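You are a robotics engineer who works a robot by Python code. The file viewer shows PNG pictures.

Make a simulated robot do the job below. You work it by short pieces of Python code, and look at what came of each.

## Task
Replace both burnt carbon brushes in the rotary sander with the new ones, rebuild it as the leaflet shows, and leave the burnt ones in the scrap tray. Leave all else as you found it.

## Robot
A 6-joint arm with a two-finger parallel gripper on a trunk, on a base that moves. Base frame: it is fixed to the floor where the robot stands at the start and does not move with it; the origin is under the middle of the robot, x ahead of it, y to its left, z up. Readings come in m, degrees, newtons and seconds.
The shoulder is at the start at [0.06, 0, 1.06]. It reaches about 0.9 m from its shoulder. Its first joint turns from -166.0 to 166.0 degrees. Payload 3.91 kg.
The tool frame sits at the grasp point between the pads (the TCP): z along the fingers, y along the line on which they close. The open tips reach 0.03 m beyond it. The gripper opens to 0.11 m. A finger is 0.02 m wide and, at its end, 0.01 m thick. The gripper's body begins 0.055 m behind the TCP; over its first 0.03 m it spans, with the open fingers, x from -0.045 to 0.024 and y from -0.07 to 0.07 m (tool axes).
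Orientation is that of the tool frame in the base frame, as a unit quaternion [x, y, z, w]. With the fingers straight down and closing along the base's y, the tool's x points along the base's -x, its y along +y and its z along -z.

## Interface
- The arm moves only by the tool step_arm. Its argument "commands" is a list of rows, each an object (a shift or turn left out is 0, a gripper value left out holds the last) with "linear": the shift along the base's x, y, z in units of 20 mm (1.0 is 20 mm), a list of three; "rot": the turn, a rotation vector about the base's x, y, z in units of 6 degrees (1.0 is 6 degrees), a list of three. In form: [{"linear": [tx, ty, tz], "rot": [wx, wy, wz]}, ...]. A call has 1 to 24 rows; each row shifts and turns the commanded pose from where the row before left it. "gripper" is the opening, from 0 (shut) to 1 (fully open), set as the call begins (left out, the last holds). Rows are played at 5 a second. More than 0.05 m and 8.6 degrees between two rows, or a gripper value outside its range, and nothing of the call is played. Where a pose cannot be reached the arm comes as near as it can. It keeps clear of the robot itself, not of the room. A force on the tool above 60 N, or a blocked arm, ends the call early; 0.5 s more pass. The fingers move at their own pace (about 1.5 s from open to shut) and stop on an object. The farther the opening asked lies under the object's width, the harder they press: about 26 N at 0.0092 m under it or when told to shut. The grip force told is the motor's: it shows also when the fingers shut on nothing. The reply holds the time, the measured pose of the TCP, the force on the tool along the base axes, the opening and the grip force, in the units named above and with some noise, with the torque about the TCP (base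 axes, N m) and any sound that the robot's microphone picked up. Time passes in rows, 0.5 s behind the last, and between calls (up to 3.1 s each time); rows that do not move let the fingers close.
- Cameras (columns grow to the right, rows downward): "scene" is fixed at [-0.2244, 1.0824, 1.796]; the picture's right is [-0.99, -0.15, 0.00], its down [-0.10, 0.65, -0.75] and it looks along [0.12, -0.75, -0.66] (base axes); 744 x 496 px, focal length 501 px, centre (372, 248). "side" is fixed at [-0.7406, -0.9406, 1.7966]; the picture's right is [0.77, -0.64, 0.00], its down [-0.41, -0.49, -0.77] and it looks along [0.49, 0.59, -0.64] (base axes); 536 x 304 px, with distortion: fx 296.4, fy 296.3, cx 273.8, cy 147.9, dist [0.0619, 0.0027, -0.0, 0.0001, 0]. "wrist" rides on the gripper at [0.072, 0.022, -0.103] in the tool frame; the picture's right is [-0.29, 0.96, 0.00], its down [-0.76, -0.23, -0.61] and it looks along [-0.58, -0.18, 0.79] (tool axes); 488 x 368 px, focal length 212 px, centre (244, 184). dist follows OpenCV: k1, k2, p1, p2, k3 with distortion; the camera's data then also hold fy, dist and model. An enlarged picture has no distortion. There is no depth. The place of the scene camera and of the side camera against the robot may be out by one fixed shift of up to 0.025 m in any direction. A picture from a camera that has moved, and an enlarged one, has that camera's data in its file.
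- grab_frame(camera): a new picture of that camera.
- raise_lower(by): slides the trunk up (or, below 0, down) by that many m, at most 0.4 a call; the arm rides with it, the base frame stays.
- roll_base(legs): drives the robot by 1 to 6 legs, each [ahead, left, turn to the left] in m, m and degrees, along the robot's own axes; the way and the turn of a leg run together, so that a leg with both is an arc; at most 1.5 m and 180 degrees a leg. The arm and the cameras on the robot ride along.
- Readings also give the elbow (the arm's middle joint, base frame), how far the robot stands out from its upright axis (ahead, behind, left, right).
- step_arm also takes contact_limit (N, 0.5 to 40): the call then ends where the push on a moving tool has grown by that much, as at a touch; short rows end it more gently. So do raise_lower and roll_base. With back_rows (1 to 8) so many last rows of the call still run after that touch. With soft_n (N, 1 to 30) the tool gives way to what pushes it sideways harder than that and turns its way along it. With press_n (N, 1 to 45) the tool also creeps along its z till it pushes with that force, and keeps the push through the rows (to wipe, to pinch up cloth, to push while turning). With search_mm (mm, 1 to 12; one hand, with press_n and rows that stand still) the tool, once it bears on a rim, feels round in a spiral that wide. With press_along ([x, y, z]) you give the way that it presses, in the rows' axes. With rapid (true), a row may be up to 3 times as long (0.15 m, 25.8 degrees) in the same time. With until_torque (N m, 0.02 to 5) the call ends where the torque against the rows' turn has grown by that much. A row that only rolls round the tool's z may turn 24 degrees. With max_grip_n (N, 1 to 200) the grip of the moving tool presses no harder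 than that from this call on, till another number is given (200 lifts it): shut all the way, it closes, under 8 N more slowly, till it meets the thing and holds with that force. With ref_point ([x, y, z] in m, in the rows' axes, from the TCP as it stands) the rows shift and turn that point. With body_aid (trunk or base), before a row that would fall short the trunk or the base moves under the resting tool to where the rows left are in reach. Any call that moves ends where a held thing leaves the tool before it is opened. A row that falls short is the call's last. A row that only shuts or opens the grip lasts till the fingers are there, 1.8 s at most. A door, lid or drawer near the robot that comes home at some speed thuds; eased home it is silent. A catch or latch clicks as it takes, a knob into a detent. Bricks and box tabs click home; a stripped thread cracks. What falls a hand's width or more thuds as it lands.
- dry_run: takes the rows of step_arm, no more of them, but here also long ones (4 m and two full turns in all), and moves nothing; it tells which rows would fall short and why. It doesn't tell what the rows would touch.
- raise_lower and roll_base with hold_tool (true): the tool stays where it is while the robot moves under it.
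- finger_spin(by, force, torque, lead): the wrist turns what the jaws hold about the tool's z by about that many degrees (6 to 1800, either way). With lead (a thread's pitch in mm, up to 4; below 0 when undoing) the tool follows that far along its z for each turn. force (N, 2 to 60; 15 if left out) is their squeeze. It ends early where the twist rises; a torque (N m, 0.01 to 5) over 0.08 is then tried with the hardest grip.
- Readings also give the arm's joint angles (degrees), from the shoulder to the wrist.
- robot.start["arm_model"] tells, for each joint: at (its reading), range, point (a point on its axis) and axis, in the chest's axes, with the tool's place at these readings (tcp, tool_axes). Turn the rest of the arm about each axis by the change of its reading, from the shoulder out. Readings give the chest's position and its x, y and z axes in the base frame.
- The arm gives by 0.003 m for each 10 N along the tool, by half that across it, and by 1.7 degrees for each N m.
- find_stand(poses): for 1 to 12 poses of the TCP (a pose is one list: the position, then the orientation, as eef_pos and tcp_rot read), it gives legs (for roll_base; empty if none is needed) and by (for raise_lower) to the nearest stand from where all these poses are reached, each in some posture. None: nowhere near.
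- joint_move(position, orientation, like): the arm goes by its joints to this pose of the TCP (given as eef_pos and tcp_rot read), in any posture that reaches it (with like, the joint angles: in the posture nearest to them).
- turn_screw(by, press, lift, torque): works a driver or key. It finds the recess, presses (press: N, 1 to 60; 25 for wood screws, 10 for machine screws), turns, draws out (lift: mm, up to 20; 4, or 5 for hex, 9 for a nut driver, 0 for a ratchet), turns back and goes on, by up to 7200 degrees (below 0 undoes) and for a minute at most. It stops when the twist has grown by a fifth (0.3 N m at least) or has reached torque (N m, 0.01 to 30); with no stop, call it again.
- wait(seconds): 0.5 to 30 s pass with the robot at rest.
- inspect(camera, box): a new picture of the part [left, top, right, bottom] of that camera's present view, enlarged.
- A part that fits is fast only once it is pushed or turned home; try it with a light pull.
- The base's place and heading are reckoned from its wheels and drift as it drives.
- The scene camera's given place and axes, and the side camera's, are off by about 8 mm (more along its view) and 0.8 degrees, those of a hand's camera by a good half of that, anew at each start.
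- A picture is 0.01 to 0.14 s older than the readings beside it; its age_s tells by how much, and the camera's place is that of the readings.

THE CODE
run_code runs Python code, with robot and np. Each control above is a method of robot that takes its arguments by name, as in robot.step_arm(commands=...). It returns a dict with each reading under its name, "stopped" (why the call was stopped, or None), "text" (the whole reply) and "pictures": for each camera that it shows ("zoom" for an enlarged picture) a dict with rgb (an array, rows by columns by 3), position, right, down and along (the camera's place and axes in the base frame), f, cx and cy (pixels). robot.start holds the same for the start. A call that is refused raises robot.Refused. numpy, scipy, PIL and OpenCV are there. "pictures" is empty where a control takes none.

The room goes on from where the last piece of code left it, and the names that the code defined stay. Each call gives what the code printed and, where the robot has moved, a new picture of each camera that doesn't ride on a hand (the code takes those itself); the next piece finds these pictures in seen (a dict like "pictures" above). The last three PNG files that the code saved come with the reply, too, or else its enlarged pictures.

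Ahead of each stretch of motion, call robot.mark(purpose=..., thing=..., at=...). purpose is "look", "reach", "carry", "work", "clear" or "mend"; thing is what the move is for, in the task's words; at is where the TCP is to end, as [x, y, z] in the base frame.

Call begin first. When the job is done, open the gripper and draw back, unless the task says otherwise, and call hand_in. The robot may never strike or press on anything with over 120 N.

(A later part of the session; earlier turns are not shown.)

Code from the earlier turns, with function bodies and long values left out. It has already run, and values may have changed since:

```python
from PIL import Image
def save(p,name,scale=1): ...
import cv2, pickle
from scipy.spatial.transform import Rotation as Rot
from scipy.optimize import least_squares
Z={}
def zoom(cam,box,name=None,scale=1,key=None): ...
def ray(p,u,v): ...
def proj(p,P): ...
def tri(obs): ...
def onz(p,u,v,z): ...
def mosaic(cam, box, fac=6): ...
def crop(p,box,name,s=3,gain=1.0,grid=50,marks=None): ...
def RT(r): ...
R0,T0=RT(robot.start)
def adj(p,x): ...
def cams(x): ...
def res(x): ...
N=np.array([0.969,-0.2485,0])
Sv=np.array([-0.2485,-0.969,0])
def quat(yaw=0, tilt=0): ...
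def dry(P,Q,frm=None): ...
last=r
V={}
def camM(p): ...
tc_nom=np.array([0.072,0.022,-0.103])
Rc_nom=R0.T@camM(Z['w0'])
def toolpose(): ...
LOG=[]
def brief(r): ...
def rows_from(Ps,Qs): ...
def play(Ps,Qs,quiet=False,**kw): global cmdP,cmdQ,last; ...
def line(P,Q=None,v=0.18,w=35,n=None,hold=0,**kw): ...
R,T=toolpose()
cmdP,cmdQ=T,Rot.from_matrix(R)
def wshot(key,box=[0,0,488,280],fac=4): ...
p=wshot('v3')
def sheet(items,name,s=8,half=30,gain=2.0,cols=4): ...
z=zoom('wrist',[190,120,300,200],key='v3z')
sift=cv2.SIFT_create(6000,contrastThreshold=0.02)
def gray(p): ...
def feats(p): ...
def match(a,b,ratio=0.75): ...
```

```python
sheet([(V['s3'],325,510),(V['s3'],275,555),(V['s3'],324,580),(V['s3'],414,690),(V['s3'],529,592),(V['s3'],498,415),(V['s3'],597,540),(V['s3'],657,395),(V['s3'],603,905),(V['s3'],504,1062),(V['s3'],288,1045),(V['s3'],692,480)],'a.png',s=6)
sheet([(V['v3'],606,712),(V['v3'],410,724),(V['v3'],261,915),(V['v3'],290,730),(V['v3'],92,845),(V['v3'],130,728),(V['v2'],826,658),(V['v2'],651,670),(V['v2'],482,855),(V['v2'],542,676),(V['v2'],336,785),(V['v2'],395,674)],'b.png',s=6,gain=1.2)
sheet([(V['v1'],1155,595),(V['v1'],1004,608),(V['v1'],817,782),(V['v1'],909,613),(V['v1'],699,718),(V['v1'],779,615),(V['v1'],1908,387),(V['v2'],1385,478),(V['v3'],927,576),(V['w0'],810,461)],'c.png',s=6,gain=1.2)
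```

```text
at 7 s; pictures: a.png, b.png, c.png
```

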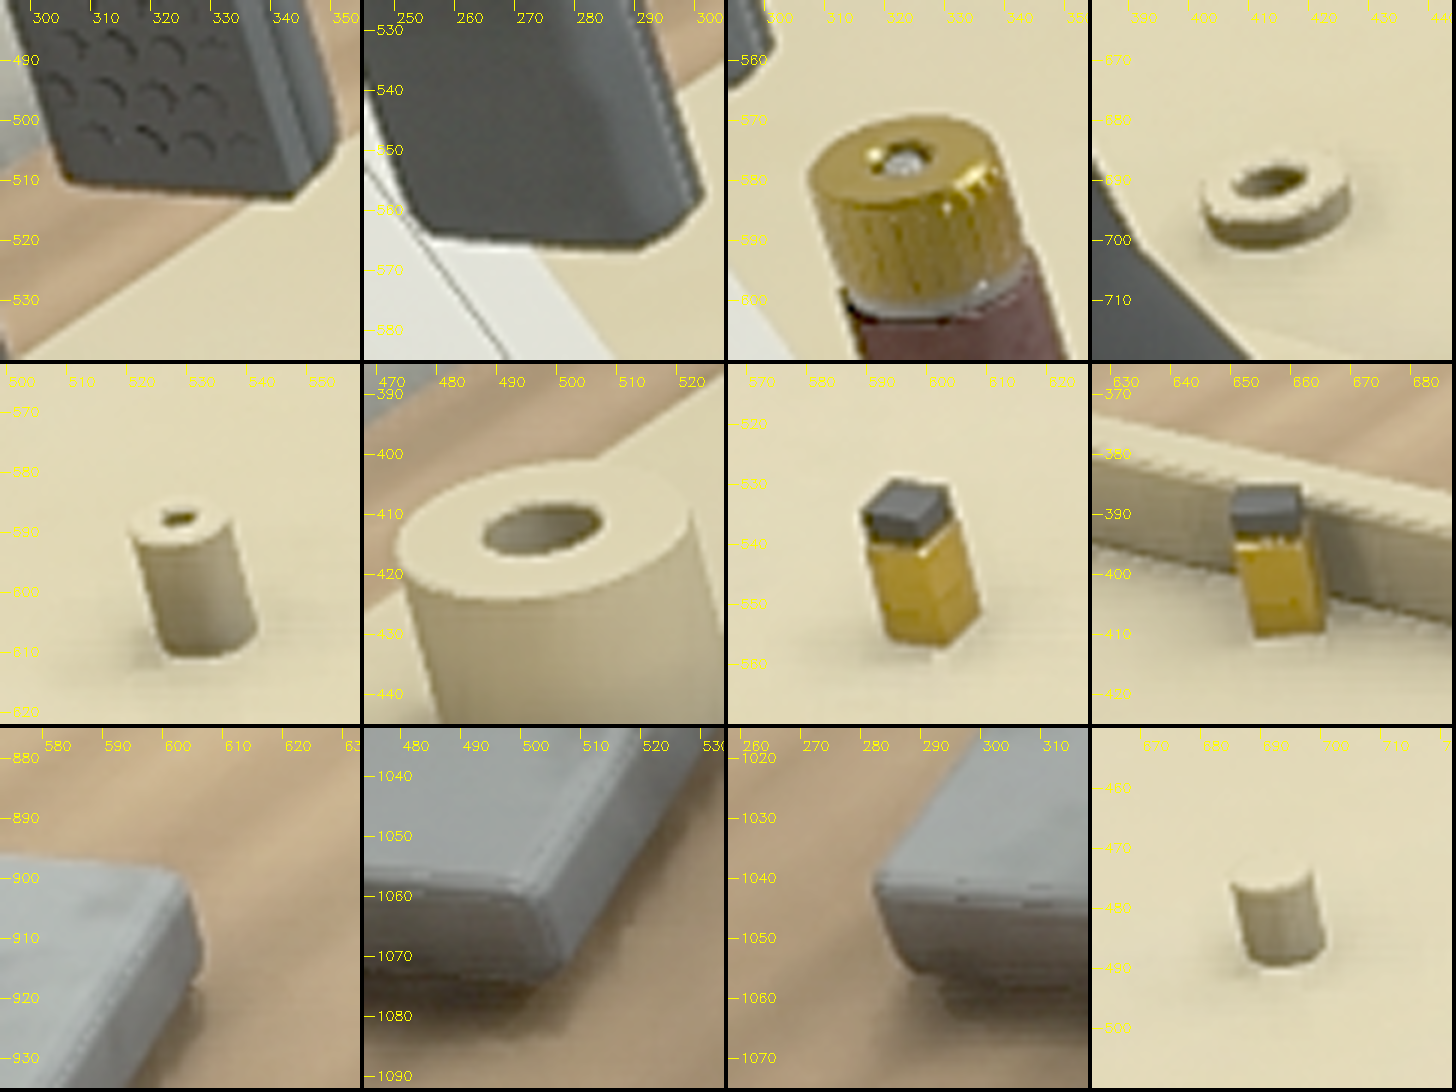

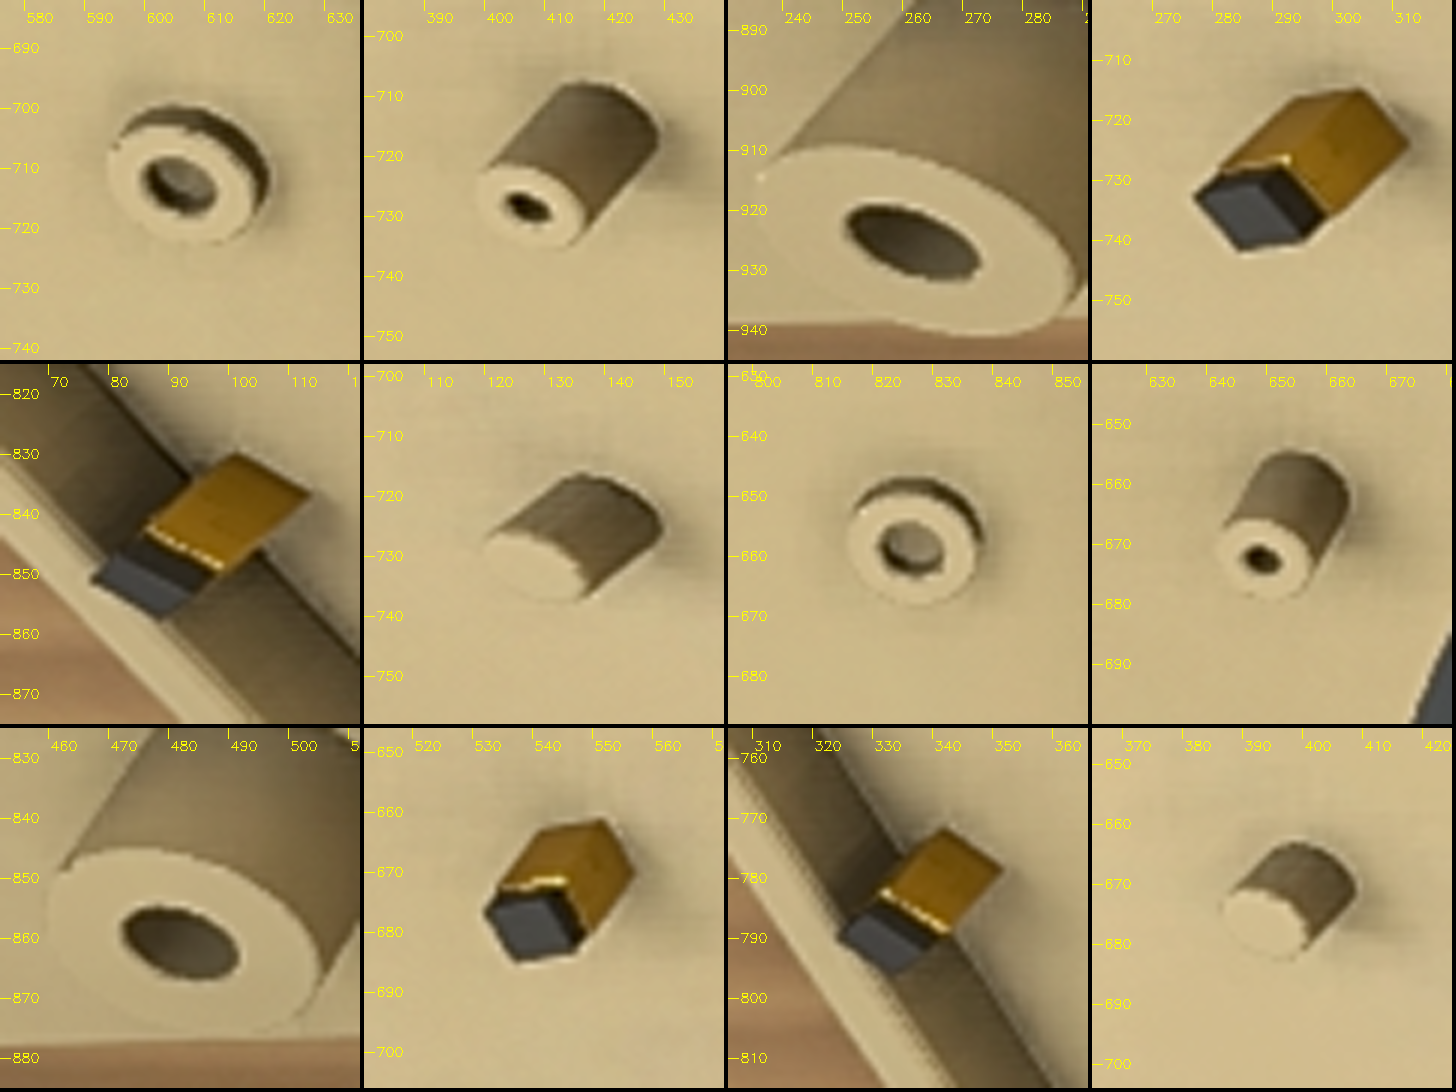

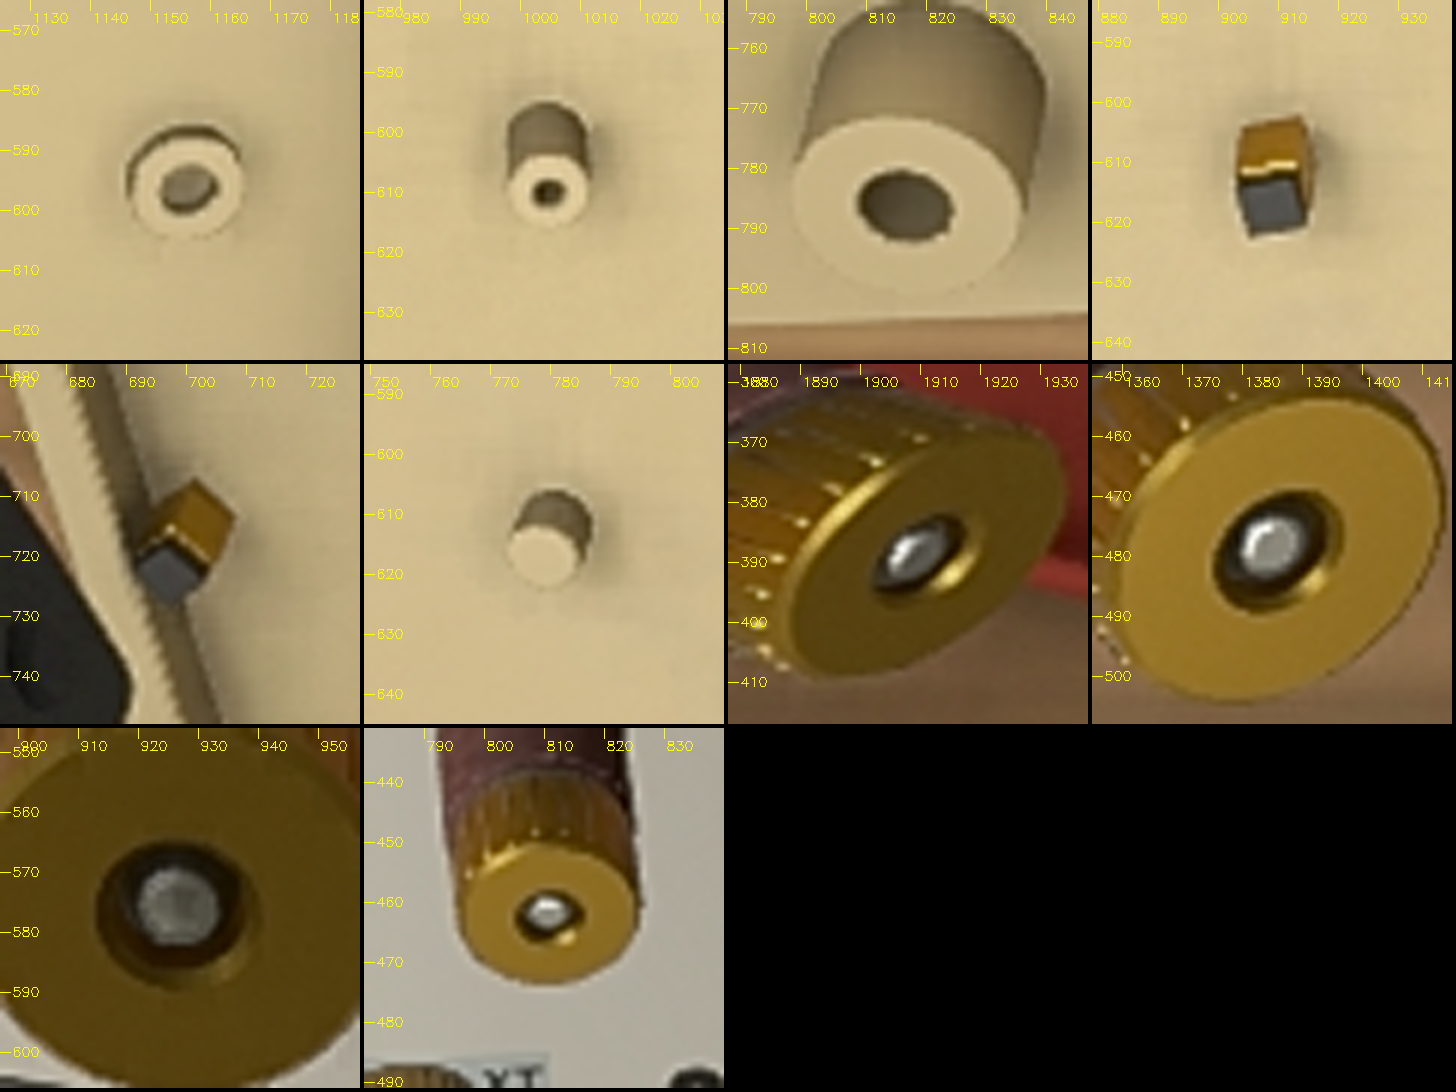

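```python
from scipy.sparse import lil_matrix
V['sall']=Z['s_all']
man={'nut':dict(s3=(322.8,576.7),v3=(927,577.3),v2=(1386,479),v1=(1910.5,389),w0=(810.8,462.1)),
'ring':dict(s3=(413.5,690.2),v3=(605.7,712.9),v2=(826.4,658.8),v1=(1156.3,596.5)),
'mh':dict(s3=(528.7,587.7),v3=(407.3,728.5),v2=(649.5,672.4),v1=(1004.5,610)),
'big':dict(s3=(497.8,412.5),v3=(261.8,925.3),v2=(482,860.8),v1=(816.6,786.3)),
'b1':dict(s3=(596.7,532.5),v3=(286.2,736.3),v2=(539.2,679.8),v1=(909.3,617.5)),
'b2':dict(s3=(656,387.3),v3=(84.3,853.2),v2=(332,791.5),v1=(697.2,723)),
'P3':dict(s3=(691.8,474.3),v3=(128.5,731.8),v2=(393.7,676.8),v1=(779.2,617))}
soft={'A':dict(s3=(603,901),v3=(745,220),v2=(1029,213),v1=(1423,203),w0=(665,200)),'B':dict(s3=(502,1059),v3=(1081,87),v2=(1338,98),v1=(1703,100),w0=(867,134)),
'C':dict(s3=(284,1041),v3=(1144,403),w0=(904,292)),'D':dict(v3=(860,495),v2=(1089,456),v1=(1427,409),w0=(722,347)),
'BR':dict(v3=(702,584),v2=(933,539),v1=(1271,487),w0=(613,400)),'BL':dict(sall=(509,1158),v3=(1522,563),v2=(1666,519),v1=(1918,460))}
FING=[('v1',0.11,1,-1,(639.5,658)),('v1',0.11,-1,-1,(691.3,741.5)),('v1',0.11,1,1,(1290.7,479.3)),('v1',0.11,-1,1,(1299.5,593)),
('v2',.066,1,-1,(751.8,627)),('v2',.066,-1,-1,(799,715.5)),('v2',.066,1,1,(1146.8,518.7)),
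('v3',.0396,1,-1,(822.3,607.5)),('v3',.0396,-1,-1,(864.7,698.5)),('v3',.0396,1,1,(1065.2,541)),
('s3',.0396,-1,-1,(306,510.5)),('s3',.0396,1,-1,(344,513.3)),('s3',.0396,1,1,(301.7,557.7))]
# sift tracks
par={}
def find(a):
    while par.setdefault(a,a)!=a: a=par[a]
    return a
wv=['w0','v1','v2','v3']
for i,a in enumerate(wv):
    for b in wv[i+1:]:
        for ia,ib in match(V[a],V[b]):
            ua,ub=V[a]['kp'][ia],V[b]['kp'][ib]
            X,e=tri([(V[a],*ua),(V[b],*ub)])
            if max(e)<3 and 0.0<X[2]<1.12 and X[0]>0.2 and np.linalg.norm(X-V[b]['position'])>0.17: par[find((a,tuple(np.round(ua,2))))]=find((b,tuple(np.round(ub,2))))
tr={}
for k in list(par): tr.setdefault(find(k),[]).append(k)
tracks=[dict(t) for t in tr.values() if len(set(x[0] for x in t))==len(t) and len(t)>=2]
print(len(tracks),sum(len(t)>2 for t in tracks))
def wcam(p,Rt,Tt,ext):
    q={k:p[k] for k in ('f','cx','cy','rgb')}
    M=Rt@Rot.from_rotvec(ext[3:6]).as_matrix()@Rc_nom
    q['position']=Tt+Rt@(tc_nom+ext[:3]); q['right'],q['down'],q['along']=M.T
    return q
def BA(tracks,sig,wv,prior,x0=None):
    nv=len(wv); nG=6+6+3; 
    def unpack(x):
        ext=x[:6]; sc=x[6:12]; fg=x[12:15]; c={}; tp={}
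        for i,k in enumerate(wv):
            d=x[nG+6*i:nG+6*i+6]; P,Q=V[k]['cmd']; Rt=Rot.from_rotvec(d[3:]).as_matrix()@Q.as_matrix(); tp[k]=(Rt,P+d[:3]); c[k]=wcam(V[k],Rt,P+d[:3],ext)
        for k in V:
            if k[0]=='s': c[k]=adj(V[k],sc); tp[k]=tp.get('v'+k[1:])
        return ext,sc,fg,c,tp
    n0=nG+6*nv
    g0=np.zeros(n0) if x0 is None else x0
    c=unpack(g0)[3]
    X0=np.array([tri([(c[k],*v) for k,v in t.items()])[0] for t in tracks])
    ob={}
    for i,t in enumerate(tracks):
        for k,v in t.items(): ob.setdefault(k,[]).append((i,v[0],v[1],sig[i]))
    ob={k:np.array(v) for k,v in ob.items()}
    def res(x):
        ext,sc,fg,c,tp=unpack(x); X=x[n0:].reshape(-1,3); r=[]
        for k,o in ob.items():
            e=(proj(c[k],X[o[:,0].astype(int)])-o[:,1:3])/o[:,3:4]; e=e.ravel(); r.append(np.sign(e)*np.sqrt(2*np.log1p(e**2/2)))
        for k,w,sx,sy,uv in FING:
            Rt,Tt=tp[k]; P=np.array([sx*(0.01+fg[0]),sy*(w/2+fg[1]),0.03+fg[2]])
            r.append((proj(c[k],Tt+Rt@P)-uv)/0.7)
        r+= [ext[:3]/.005,ext[3:]/.008,sc[:3]/.03,sc[3:]/.03,fg/np.array([.001,.001,.0003])]
        for i,k in enumerate(wv): r.append(x[nG+6*i:nG+6*i+6]/np.array(prior.get(k,[.0004]*3+[.0012]*3)))
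        return np.concatenate(r)
    x=np.r_[g0,X0.ravel()]; m=len(res(x)); S=lil_matrix((m,len(x)),dtype=int); S[:,:n0]=1; row=0
    for k,o in ob.items():
        for i in o[:,0].astype(int): S[row:row+2,n0+3*i:n0+3*i+3]=1; row+=2
    from scipy.optimize._numdiff import approx_derivative,group_columns
    from scipy.sparse.linalg import spsolve
    import scipy.sparse as sp
    S=S.tocsr(); grp=np.r_[np.arange(n0),n0+np.tile(np.arange(3),len(tracks))]; lam=1e-4; r=res(x)
    for it in range(40):
        J=approx_derivative(res,x,method='2-point',abs_step=1e-7,sparsity=(S,grp),f0=r); A=(J.T@J).tocsc(); g=J.T@r
        for t in range(8):
            dx=-spsolve(A+lam*sp.diags(A.diagonal()*1e-3+1),g); r2=res(x+dx)
            if r2@r2<r@r: lam/=5;break
            lam*=10
        else: break
        done=(r@r-r2@r2)<1e-3; x=x+dx; r=r2
        if done: break
    ext,sc,fg,c,tp=unpack(x); X=x[n0:].reshape(-1,3)
    err=np.array([max(np.linalg.norm(proj(c[k],X[i])-v) for k,v in t.items()) for i,t in enumerate(tracks)])
    cov=np.linalg.inv(A.toarray())[:n0,:n0]
    return dict(x=x[:n0],ext=ext,sc=sc,fg=fg,c=c,tp=tp,X=X,err=err,cost=r@r,m=m,sd=np.sqrt(np.diag(cov)),fr=r[row:row+2*len(FING)])
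prior={'w0':[.02,.02,.001,.002,.002,.03],'v1':[.001]*3+[.002]*3}
alln=list(man)+list(soft)
T_=list(man.values())+list(soft.values())+tracks; sg=[0.3]*len(man)+[1.2]*len(soft)+[0.4]*len(tracks)
B1=BA(T_,sg,wv,prior)
keep=[i for i in range(len(T_)) if i<len(alln) or B1['err'][i]<1.0]
T_=[T_[i] for i in keep]; sg=[sg[i] for i in keep]
B1=BA(T_,sg,wv,prior,B1['x'])
print(len(T_),B1['cost'],B1['m'],np.median(B1['err']))
print('ext',B1['ext']*1000,B1['sd'][:6]*1000); print('sc',B1['sc']); print('fg',B1['fg']*1000,B1['sd'][12:15]*1000); print(B1['x'][15:].reshape(-1,6)*1000); print(np.round(B1['fr'],1))
for i,n in enumerate(alln): print(n,B1['X'][i],round(B1['err'][i],2))
```

```text
340 89
302 247.41502996958317 1533 0.15464996919230634
ext [-2.4541  3.4587  6.5686 12.6271 -3.4824 -1.1986] [0.4909 0.3338 0.4703 1.9324 3.5676 1.219 ]
sc [ 0.0043  0.0005 -0.0024 -0.0104 -0.0066  0.0039]
fg [-0.132   1.1662 -0.0249] [0.0515 0.0939 0.2995]
[[ 1.785  -4.931  -0.1814  0.0706 -0.0824 -6.1802]
 [ 0.6879  0.4497  1.4422  0.7366 -0.6517  0.7337]
 [ 0.0945 -0.6807 -0.3163  1.0412 -1.0138  0.0259]
 [-0.191   0.6196  0.122  -1.2387  1.0053 -0.8269]]
[-1.8 -0.7  1.6  0.5  0.1  1.   0.  -2.4 -0.5 -0.4 -0.4  0.   0.3  0.6  0.2 -0.1  0.7  0.8 -0.5  0.7 -1.2  0.2  0.2  0.5  0.4  0.3]
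nut [ 0.5707 -0.0682  1.0677] 1.22
ring [ 0.7098 -0.3235  0.8327] 0.47
mh [ 0.6817 -0.4298  0.8434] 0.28
big [ 0.7859 -0.6226  0.8569] 0.2
b1 [ 0.6654 -0.497   0.8463] 0.3
b2 [ 0.7038 -0.6901  0.8483] 1.3
P3 [ 0.6395 -0.5891  0.8407] 0.3
A [ 0.5133 -0.1396  0.8309] 1.74
B [ 0.5105 -0.0027  0.8309] 1.44
C [ 0.6276 -0.      0.831 ] 2.76
D [ 0.6315 -0.1372  0.8303] 1.0
BR [ 0.6545 -0.2347  0.8263] 0.85
BL [0.7642 0.1708 0.8233] 1.17
at 7 s; pictures: none, as the robot has not moved
```

```python
from scipy.optimize._numdiff import approx_derivative
from scipy.sparse.linalg import spsolve
import scipy.sparse as sp
def BA(tracks,sig,wv,prior,lev,x0=None,fsig=1e-4):
    nv=len(wv); nG=6+6+3+1+4
    def unpack(x):
        ext=x[:6]; sc=x[6:12]; fg=x[12:15]; c={}; tp={}
        for i,k in enumerate(wv):
            d=x[nG+6*i:nG+6*i+6]; P,Q=V[k]['cmd']; Rt=Rot.from_rotvec(d[3:]).as_matrix()@Q.as_matrix(); tp[k]=(Rt,P+d[:3]); c[k]=wcam(V[k],Rt,P+d[:3],ext); c[k]['f']*=1+x[15]
        for k in ('sall','s2','s3'):
            c[k]=adj(V[k],sc); tp[k]=tp.get('v'+k[1:])
        return ext,sc,fg,c,tp
    n0=nG+6*nv
    g0=np.zeros(n0); g0[16:20]=[0.82,0.831,0.847,0.825]
    if x0 is not None: g0[:len(x0)]=x0
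    c=unpack(g0)[3]
    X0=np.array([tri([(c[k],*v) for k,v in t.items()])[0] for t in tracks])
    ob={}
    for i,t in enumerate(tracks):
        for k,v in t.items(): ob.setdefault(k,[]).append((i,v[0],v[1],sig[i]))
    ob={k:np.array(v) for k,v in ob.items()}
    lev=np.array(lev); li=lev[:,0].astype(int); lg=lev[:,1].astype(int)
    rob=lambda e: np.sign(e)*np.sqrt(2*np.log1p(e**2/2))
    def res(x):
        ext,sc,fg,c,tp=unpack(x); X=x[n0:].reshape(-1,3); r=[]
        for k,o in ob.items():
            r.append(rob(((proj(c[k],X[o[:,0].astype(int)])-o[:,1:3])/o[:,3:4]).ravel()))
        r.append(rob((X[li,2]-x[16+lg])/lev[:,2]))
        for k,w,sx,sy,uv in FING:
            Rt,Tt=tp[k]; P=np.array([sx*(0.01+fg[0]),sy*(w/2+fg[1]),0.03+fg[2]])
            r.append((proj(c[k],Tt+Rt@P)-uv)/0.7)
        r+= [ext[:3]/.005,ext[3:]/.008,sc[:3]/.03,sc[3:]/.03,fg/np.array([.001,.001,.0003]),x[15:16]/fsig,(x[16:20]-0.83)/0.1]
        for i,k in enumerate(wv): r.append(x[nG+6*i:nG+6*i+6]/np.array(prior.get(k,[.0004]*3+[.0012]*3)))
        return np.concatenate(r)
    x=np.r_[g0,X0.ravel()]; m=len(res(x)); S=lil_matrix((m,len(x)),dtype=int); S[:,:n0]=1; row=0
    for k,o in ob.items():
        for i in o[:,0].astype(int): S[row:row+2,n0+3*i:n0+3*i+3]=1; row+=2
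    for i in li: S[row,n0+3*i+2]=1; row+=1
    S=S.tocsr(); grp=np.r_[np.arange(n0),n0+np.tile(np.arange(3),len(tracks))]; lam=1e-4; r=res(x)
    for it in range(60):
        J=approx_derivative(res,x,method='2-point',abs_step=1e-7,sparsity=(S,grp),f0=r); A=(J.T@J).tocsc(); g=J.T@r
        for t in range(8):
            dx=-spsolve(A+lam*sp.diags(A.diagonal()*1e-3+1),g); r2=res(x+dx)
            if r2@r2<r@r: lam/=5;break
            lam*=10
        else: break
        done=(r@r-r2@r2)<1e-3; x=x+dx; r=r2
        if done: break
    ext,sc,fg,c,tp=unpack(x); X=x[n0:].reshape(-1,3)
    err=np.array([max(np.linalg.norm(proj(c[k],X[i])-v) for k,v in t.items()) for i,t in enumerate(tracks)])
    cov=np.linalg.inv(A.toarray())[:n0,:n0]
    return dict(x=x[:n0],ext=ext,sc=sc,fg=fg,c=c,tp=tp,X=X,err=err,cost=r@r,m=m,sd=np.sqrt(np.diag(cov)),fr=r[row:row+2*len(FING)])
X=B1['X']; I=alln.index
lev=[(I('b1'),2,.0002),(I('b2'),2,.0002),(I('BR'),3,.0005),(I('BL'),3,.0005)]+[(I(n),1,.0005) for n in 'ABCD']
nt=npl=0
for i in range(len(alln),len(X)):
    n_,s_=X[i]@N,X[i]@Sv
    if abs(X[i,2]-0.819)<0.006 and 0.48<n_<0.68: lev.append((i,0,.0003)); nt+=1
    if abs(X[i,2]-0.831)<0.004 and abs(X[i,0]-0.5707)<0.052 and abs(X[i,1]+0.07)<0.06: lev.append((i,1,.0003)); npl+=1
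print(nt,npl)
def rep(B):
    print(B['cost'],B['m'],np.median(B['err']))
    print('ext',B['ext']*1000,B['sd'][:6]*1000); print('sc',B['sc']); print('fg',B['fg']*1000,B['sd'][12:15]*1000,'f',B['x'][15],B['sd'][15],'lev',B['x'][16:20]); print(B['x'][20:].reshape(-1,6)*1000); print(np.round(B['fr'],1))
    for i,n in enumerate(alln): print(n,B['X'][i],round(B['err'][i],2))
B2=BA(T_,sg,wv,prior,lev); rep(B2)
B3=BA(T_,sg,wv,prior,lev,fsig=0.02); rep(B3)
```

```text
5 3
1172.7681719555972 1554 0.1603678439851564
ext [-2.5596  3.3052  6.4833 11.641  -2.7088 -1.4248] [0.4096 0.2688 0.4517 1.5228 2.9139 1.116 ]
sc [ 0.0078 -0.0031 -0.0025 -0.0093 -0.0059  0.0031]
fg [-0.14    1.1529 -0.056 ] [0.0504 0.0934 0.2994] f 2.5179069522336183e-06 9.997597494389244e-05 lev [0.8194 0.8322 0.8409 0.8249]
[[ 1.9011 -4.9762 -0.0586 -0.1112 -0.2225 -6.4743]
 [ 0.9648  0.4634  1.0857  1.1102 -0.4489  0.6301]
 [ 0.1433 -0.7223 -0.3275  1.3046 -0.9004 -0.0516]
 [-0.2926  0.6387  0.2048 -1.1766  0.8626 -1.0239]]
[-1.8 -0.6  1.5  0.7  0.1  0.9 -0.1 -2.5 -0.4 -0.3 -0.4  0.1  0.3  0.6  0.3 -0.1  0.7  0.8 -0.5  0.6 -1.2  0.2  0.3  0.6  0.5  0.6]
nut [ 0.5706 -0.0681  1.0679] 0.87
ring [ 0.7093 -0.3229  0.833 ] 0.33
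mh [ 1.7808 -1.7257 -1.0332] 651.94
big [ 0.7852 -0.6217  0.8566] 0.16
b1 [-1.6314  3.0698  5.0052] 1422.65
b2 [-3.2868  5.3136  4.1249] 553.13
P3 [ 1.8683 -2.5246 -1.4207] 609.92
A [ 0.513  -0.1391  0.8321] 1.95
B [ 0.5102 -0.0026  0.8321] 1.48
C [0.627  0.0002 0.8322] 3.01
D [ 0.6306 -0.1368  0.8321] 1.27
BR [ 0.6547 -0.2345  0.8251] 1.12
BL [0.7632 0.1704 0.8247] 1.1
1686.7155986929308 1554 0.16763463047753174
ext [-2.058   3.4241  5.9674 11.7507 -3.5252 -1.5431] [0.7066 0.2987 0.6599 1.5467 3.2293 1.1259]
sc [ 0.0073 -0.0054 -0.0031 -0.008  -0.0075  0.0034]
fg [-0.1144  1.2259 -0.0308] [0.0529 0.1022 0.2995] f 0.003153570376577815 0.004722326283684347 lev [0.8197 0.8323 0.8271 0.8251]
[[ 2.1145 -5.0784  0.2284 -0.0197  0.5419 -6.3733]
 [ 0.5714  1.0207  0.8519  0.989  -1.3499  0.8248]
 [ 0.0605 -0.5272 -0.3406  1.0102 -1.1295  0.0345]
 [-0.1559  0.3372  0.1901 -0.8598  1.0808 -0.6664]]
[-1.6 -0.8  1.7  0.5 -0.2  1.1 -0.3 -2.4 -0.4 -0.4 -0.4  0.   0.5  0.6  0.2 -0.1  0.6  0.8 -0.   0.6 -1.1 -0.3  0.6 -0.   0.5  0.4]
nut [-1.5039 -0.1393  1.3106] 5388.31
ring [ 1.9541 -0.9281  0.3388] 854.46
mh [ 0.682  -0.4289  0.8433] 0.11
big [ 1.7993 -2.2082 -0.3223] 303.53
b1 [-1.6073  3.3825  5.7133] 1547.67
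b2 [ 3.2925 -0.9673 -2.0473] 1984.38
P3 [-1.7075  5.186   6.6571] 1193.8
A [ 0.5135 -0.1392  0.8321] 1.87
B [ 0.5107 -0.0028  0.8322] 1.18
C [ 0.6276 -0.0001  0.8322] 3.13
D [ 0.6311 -0.1369  0.8322] 1.21
BR [ 0.6553 -0.2344  0.8252] 1.18
BL [0.7637 0.17   0.8249] 0.8
at 7 s; pictures: none, as the robot has not moved
```

```python
x0=np.r_[B1['x'][:15],0,0.8195,0.832,0.847,0.825,B1['x'][15:]]
B2=BA(T_,sg,wv,prior,lev,x0); rep(B2)
B3=BA(T_,sg,wv,prior,lev,B2['x'],fsig=0.02); rep(B3)
```

```text
268.5263505715534 1554 0.15652957783057858
ext [-2.5404  3.0436  6.5076 10.1552 -2.8312 -2.174 ] [0.4049 0.2504 0.4494 1.4097 2.8769 1.0923]
sc [ 0.0054 -0.0038  0.0008 -0.0075 -0.0055  0.0046]
fg [-0.1412  1.1353 -0.0244] [0.0502 0.0926 0.2994] f 2.8990920261487386e-06 9.99686027291565e-05 lev [0.8184 0.8318 0.8451 0.8245]
[[ 1.7125 -5.3366  0.2112  0.3038  0.0028 -6.2566]
 [ 0.882   0.0976  0.9842  0.639  -0.606   0.4664]
 [ 0.1423 -0.7483 -0.4073  1.189  -0.9677 -0.1036]
 [-0.2699  0.7448  0.2232 -0.9123  0.9647 -0.8216]]
[-2.  -0.5  1.3  0.8  0.   0.9 -0.2 -2.6 -0.3 -0.4 -0.4  0.1  0.4  0.5  0.5 -0.2  0.8  0.8 -0.4  0.6 -1.2  0.1  0.2  0.5  0.4  0.6]
nut [ 0.5707 -0.068   1.0678] 1.17
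ring [ 0.7099 -0.3227  0.8319] 0.33
mh [ 0.682  -0.4292  0.8421] 0.34
big [ 0.7865 -0.6223  0.8548] 0.18
b1 [ 0.6656 -0.4963  0.845 ] 0.38
b2 [ 0.7051 -0.6906  0.8452] 1.57
P3 [ 0.6399 -0.5886  0.8389] 0.34
A [ 0.513  -0.1388  0.8316] 2.07
B [ 0.5101 -0.0021  0.8317] 1.57
C [0.627  0.0009 0.8318] 2.84
D [ 0.6308 -0.1363  0.8316] 1.4
BR [ 0.655  -0.234   0.8246] 0.84
BL [0.7634 0.1714 0.8244] 1.24
265.112308654079 1554 0.15712191797643307
ext [-1.9373  3.1943  6.0444 10.3562 -4.2713 -2.0993] [0.628  0.2771 0.5781 1.4162 3.0966 1.0953]
sc [ 0.0037 -0.0065  0.0009 -0.0062 -0.0066  0.0059]
fg [-0.1285  1.1368 -0.0228] [0.0513 0.0929 0.2994] f 0.005032078487098091 0.00396862699482154 lev [0.8178 0.8313 0.8443 0.8239]
[[ 1.1134 -5.1983  0.548   0.23   -0.0902 -6.1641]
 [ 0.5837  0.4181  1.0882  0.7619 -0.5819  0.6482]
 [ 0.0674 -0.7063 -0.3838  1.1779 -0.9571  0.0358]
 [-0.1468  0.6519  0.1291 -1.0199  0.9472 -0.7593]]
[-2.1 -0.6  1.2  0.8 -0.   1.1 -0.2 -2.5 -0.4 -0.4 -0.4  0.1  0.4  0.6  0.6 -0.2  0.9  0.8 -0.3  0.6 -1.2  0.   0.3  0.4  0.4  0.7]
nut [ 0.5709 -0.0681  1.0677] 1.14
ring [ 0.7111 -0.3229  0.8312] 0.27
mh [ 0.6833 -0.4292  0.8414] 0.35
big [ 0.7879 -0.6221  0.854 ] 0.17
b1 [ 0.6669 -0.4963  0.8442] 0.38
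b2 [ 0.7066 -0.6903  0.8444] 1.69
P3 [ 0.6413 -0.5885  0.8381] 0.35
A [ 0.514  -0.1391  0.8311] 2.12
B [ 0.5111 -0.0025  0.8312] 1.58
C [0.6278 0.0004 0.8313] 2.54
D [ 0.6319 -0.1366  0.8311] 1.46
BR [ 0.6562 -0.2343  0.824 ] 0.84
BL [0.7645 0.1708 0.8238] 1.19
at 7 s; pictures: none, as the robot has not moved
```

```python
EXT=B2['ext'].copy(); SC=B2['sc'].copy()
AX=np.array([0.5707,-0.068])
def vplane(p,ax,z0,z1,hw=0.03,ppm=8,gain=1.8,name=None,step=0.005):
    d=np.r_[np.array(ax)-p['position'][:2],0]; d/=np.linalg.norm(d); e=np.cross(d,[0,0,1])
    us=np.arange(-hw,hw,0.001/ppm)+0.0005/ppm; zs=np.arange(z1,z0,-0.001/ppm)-0.0005/ppm
    U,Zs=np.meshgrid(us,zs); P=np.r_[ax,0]+U[...,None]*e+Zs[...,None]*np.array([0,0,1.])
    uv=(proj(p,P)-0.5).astype(np.float32)
    im=cv2.remap(p['rgb'],uv[...,0],uv[...,1],cv2.INTER_CUBIC)
    im=np.clip(255*(im/255.)**(1/gain),0,255).astype(np.uint8)
    H_,W_=im.shape[:2]
    for z in np.arange(np.ceil(z0/step)*step,z1,step):
        Y=int(round((z1-z)*1000*ppm)); cv2.line(im,(0,Y),(14,Y),(255,255,0),1); cv2.line(im,(W_//2-4,Y),(W_//2+4,Y),(255,0,255),1); cv2.putText(im,'%.0f'%(z*1000),(16,Y+4),0,0.4,(255,255,0),1)
    for u in np.arange(-hw,hw+1e-6,0.005):
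        X_=int(round((u+hw)*1000*ppm)); cv2.line(im,(X_,0),(X_,12),(255,255,0),1); cv2.line(im,(X_,H_-12),(X_,H_),(255,255,0),1)
    if name: Image.fromarray(im).save(name)
    return im
c=B2['c']
a=vplane(c['s3'],AX,0.95,1.08,ppm=10); b=vplane(c['v1'],AX,0.95,1.08,ppm=10)
Image.fromarray(np.hstack([a,b])).save('a.png')
a=vplane(c['s3'],AX,0.81,0.99,hw=0.04,ppm=7); b=vplane(c['v1'],AX,0.81,0.99,hw=0.04,ppm=7)
Image.fromarray(np.hstack([a,b])).save('b.png')
d=AX-c['s3']['position'][:2]; print(np.degrees(np.arctan((c['s3']['position'][2]-1.05)/np.linalg.norm(d))))
```

```text
28.209455003178157
at 7 s; pictures: a.png, b.png
```

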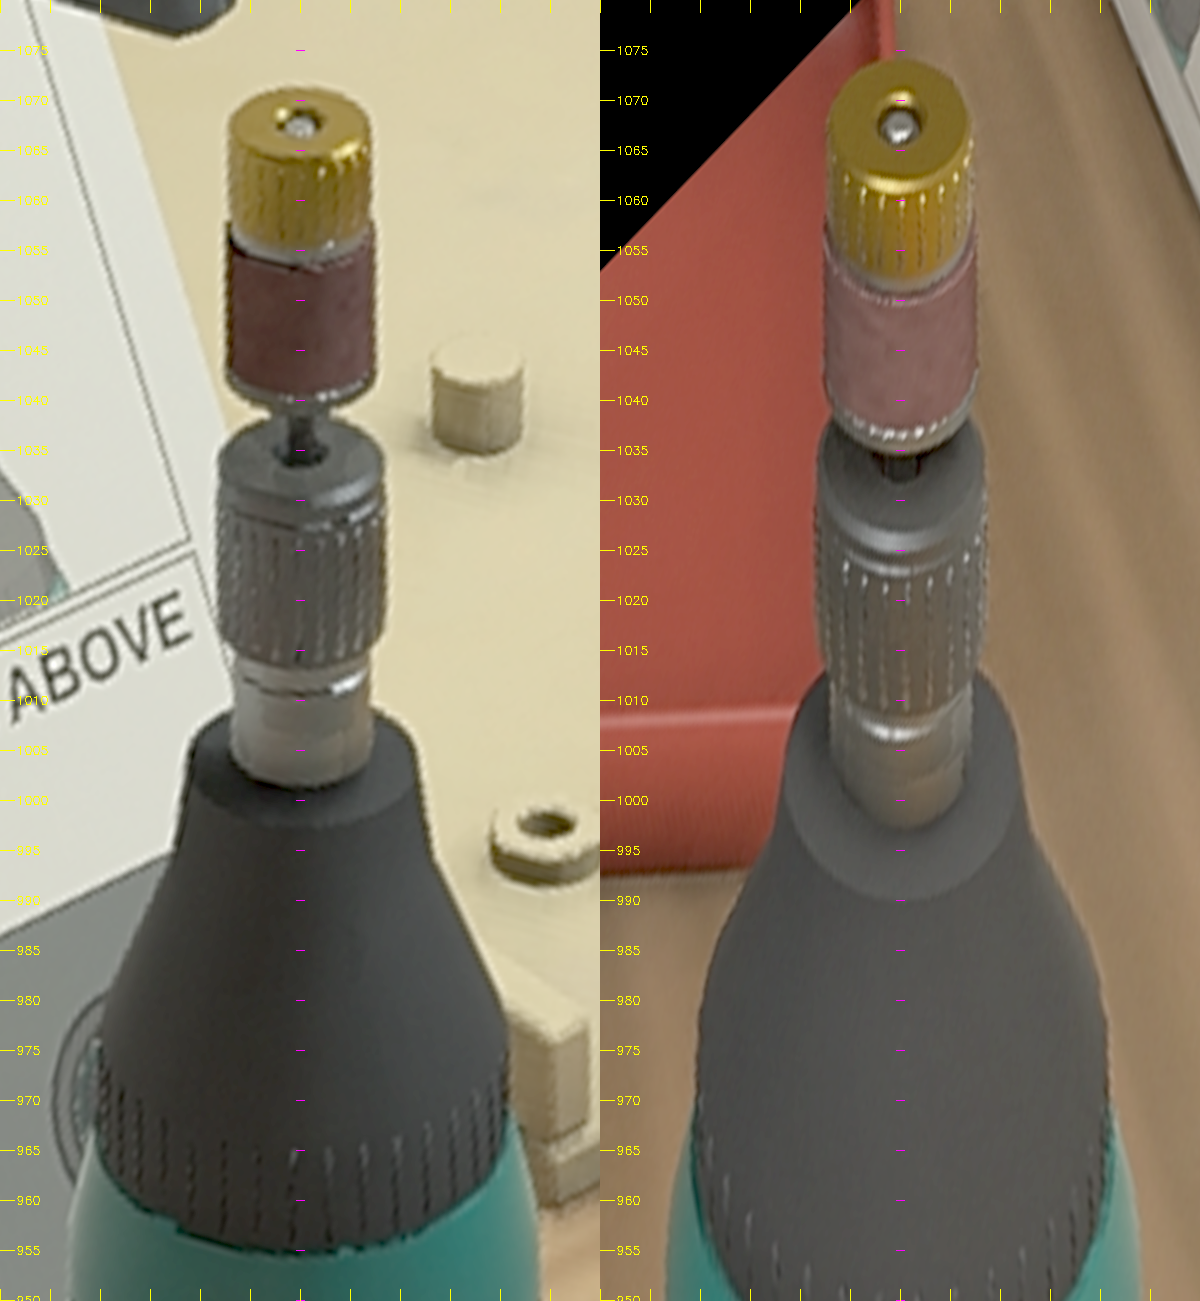

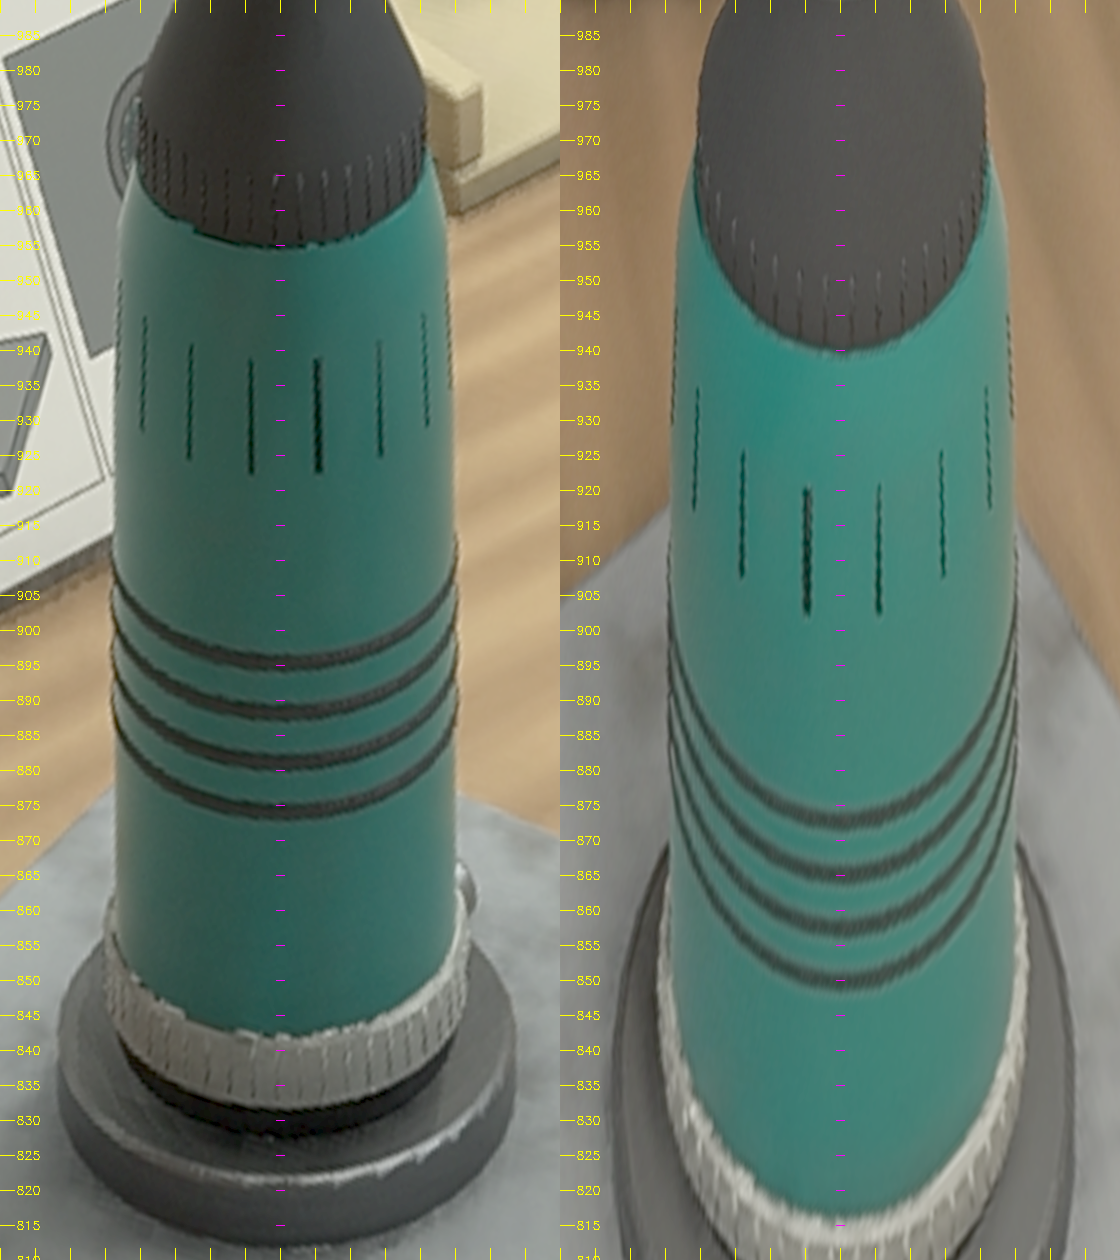

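```python
def now(box=None,fac=6,key=None):
    if box is None: box=[203,118,284,179]
    p=mosaic('wrist',box,fac); p['cmd']=(cmdP.copy(),cmdQ)
    q=wcam(p,cmdQ.as_matrix(),cmdP,EXT); q['cmd']=p['cmd']
    if key: V[key]=p; C[key]=q
    return q
C={}
def hplane(p,ctr,z,hw=0.015,ppm=20,gain=1.8,circles=(),name=None,lab=''):
    # view from above: picture up = +x, picture left = +y
    n=int(2*hw*1000*ppm); t=(np.arange(n)+0.5)/ppm/1000-hw
    Y,X_=np.meshgrid(ctr[1]-t,ctr[0]-t); P=np.stack([X_,Y,np.full_like(X_,z)],-1)
    uv=(proj(p,P)-0.5).astype(np.float32)
    im=cv2.remap(p['rgb'],uv[...,0],uv[...,1],cv2.INTER_CUBIC)
    im=np.clip(255*(im/255.)**(1/gain),0,255).astype(np.uint8)
    def px(x,y): return (int(round(((ctr[1]-y+hw)*1000*ppm-0.5)*16)),int(round(((ctr[0]-x+hw)*1000*ppm-0.5)*16)))
    for (x,y,r) in circles:
        for a in np.arange(0,360,10): cv2.circle(im,px(x+r*np.cos(np.radians(a)),y+r*np.sin(np.radians(a))),18,(255,0,255),-1,cv2.LINE_AA,4)
    cv2.drawMarker(im,(n//2,n//2),(0,255,255),cv2.MARKER_CROSS,12,1)
    for k in range(-int(hw*1000),int(hw*1000)+1):
        q=int(n/2+k*ppm); L_=12 if k%5==0 else 5
        cv2.line(im,(q,0),(q,L_),(255,255,0),1); cv2.line(im,(0,q),(L_,q),(255,255,0),1)
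    cv2.putText(im,lab,(20,30),0,0.5,(255,255,0),1)
    if name: Image.fromarray(im).save(name)
    return im
from scipy.ndimage import map_coordinates,gaussian_filter
def fitcirc(p,ctr,z,r,span=0.0012,angs=None,free_r=True,sign=0,it=3):
    g=gaussian_filter(p['rgb'].astype(float),(0.7,0.7,0)); x,y=ctr
    A=np.radians(np.arange(0,360,4) if angs is None else np.array(angs))
    for k in range(it):
        ts=np.linspace(-span,span,49); P=np.stack([x+np.outer(np.cos(A),r+ts),y+np.outer(np.sin(A),r+ts),np.full((len(A),len(ts)),z)],-1)
        uv=proj(p,P)-0.5; S=np.stack([map_coordinates(g[...,ch],[uv[...,1],uv[...,0]],order=1) for ch in range(3)],-1)
        dS=np.gradient(S,axis=1); G=np.linalg.norm(dS,axis=-1) if sign==0 else np.maximum(0,sign*dS.sum(-1))
        j=G[:,1:-1].argmax(1)+1; i=np.arange(len(A)); a,b,c_=G[i,j-1],G[i,j],G[i,j+1]
        rr=r+ts[j]+(ts[1]-ts[0])*np.clip(0.5*(a-c_)/(a-2*b+c_-1e-9),-1,1); w=np.sqrt(np.minimum(b/np.percentile(b,70),1))
        E=np.stack([x+rr*np.cos(A),y+rr*np.sin(A)],1)
        f=lambda v: w*(np.linalg.norm(E-v[:2],axis=1)-(v[2] if free_r else r))*1000
        s=least_squares(f,[x,y,r],loss='cauchy',f_scale=0.08,x_scale=0.001); x,y=s.x[:2]; r=s.x[2] if free_r else r; span=max(span*0.6,0.0004)
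    return np.array([x,y,r]),float(np.median(np.abs(s.fun)))
line([0.571,-0.0687,1.072],v=0.08,gripper=0.25)
q=now([160,60,330,260],4,'v4'); save(q,'a.png',1.5)
f,e=fitcirc(q,[0.571,-0.0687],1.0676,0.0068,sign=0); print(f,e)
hplane(q,cmdP,1.0676,circles=[f],name='b.png')
```

```text
t=8.5 eef=[0.5723, -0.0708, 1.0718] cam=[ 0.5718 -0.07    1.0728] cmd=[ 0.571  -0.0687  1.072 ] rotErr=[-0.13  0.03 -0.05] F=[-0.3, 0.9, -0.7] M=[-0.01, -0.02, -0.01] w=0.0279 g=0.0 stop=None joints allow a turn about the tool's z of: [140.0, -200.0]
[ 0.5705 -0.0694  0.0063] 0.07230952431098309
at 8 s; pictures: scene, side, a.png, b.png
```

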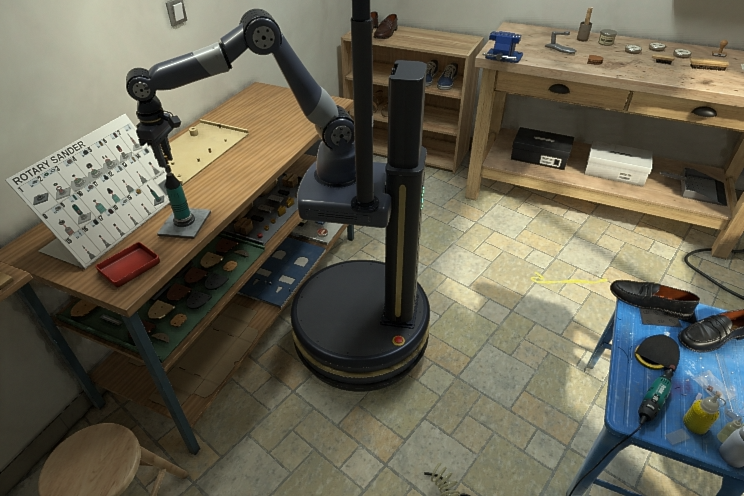

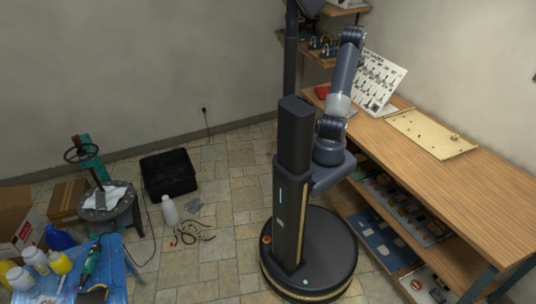

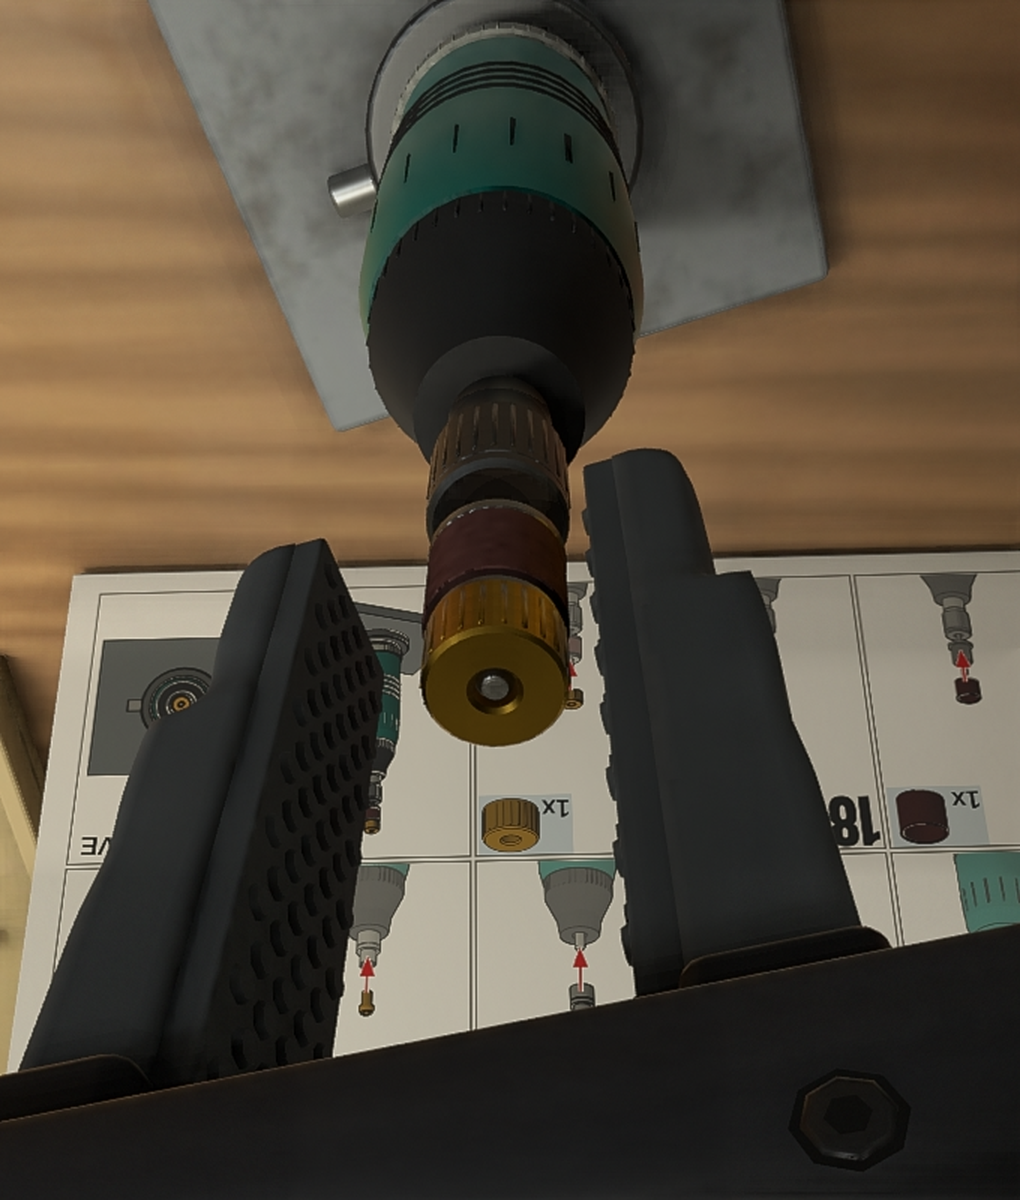

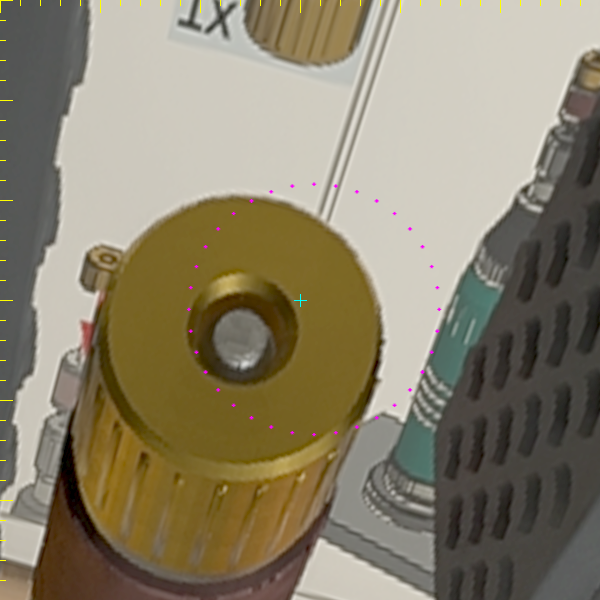

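```python
p=wshot('v4'); V['s4']=mosaic('scene',[110,60,234,260])
def addtracks(T_,sg,new,refs,B):
    # attach the features of view `new` to tracks, or make new tracks
    idx={}
    for i,t in enumerate(T_):
        for k,v in t.items(): idx[(k,tuple(np.round(v,2)))]=i
    q=wcam(V[new],V[new]['cmd'][1].as_matrix(),V[new]['cmd'][0],B['ext']); n=0
    for a in refs:
        for ia,ib in match(V[a],V[new]):
            ua,ub=tuple(np.round(V[a]['kp'][ia],2)),tuple(np.round(V[new]['kp'][ib],2))
            X,e=tri([(B['c'][a],*ua),(q,*ub)])
            if max(e)<2.5 and 0<X[2]<1.12 and X[0]>0.2 and np.linalg.norm(X-q['position'])>0.1 and np.linalg.norm(np.array(ua)-ub)>4:
                i=idx.get((a,ua)); j=idx.get((new,ub))
                if i is not None and j is None and new not in T_[i]: T_[i]=dict(T_[i],**{new:ub}); idx[(new,ub)]=i; n+=1
                elif i is None and j is not None and a not in T_[j]: T_[j]=dict(T_[j],**{a:ua}); idx[(a,ua)]=j
                elif i is None and j is None: T_.append({a:ua,new:ub}); sg.append(0.4); idx[(a,ua)]=idx[(new,ub)]=len(T_)-1; n+=1
    return n
T4=list(T_); sg4=list(sg); print(addtracks(T4,sg4,'v4',['v3','v2','v1','w0'],B2))
sheet([(p,856,600),(p,893,690),(p,1030,550),(p,970,700),(V['s4'],330,610),(V['s4'],300,640)],'a.png',s=6)
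save(p,'b.png')
```

```text
277
at 8 s; pictures: a.png, b.png
```

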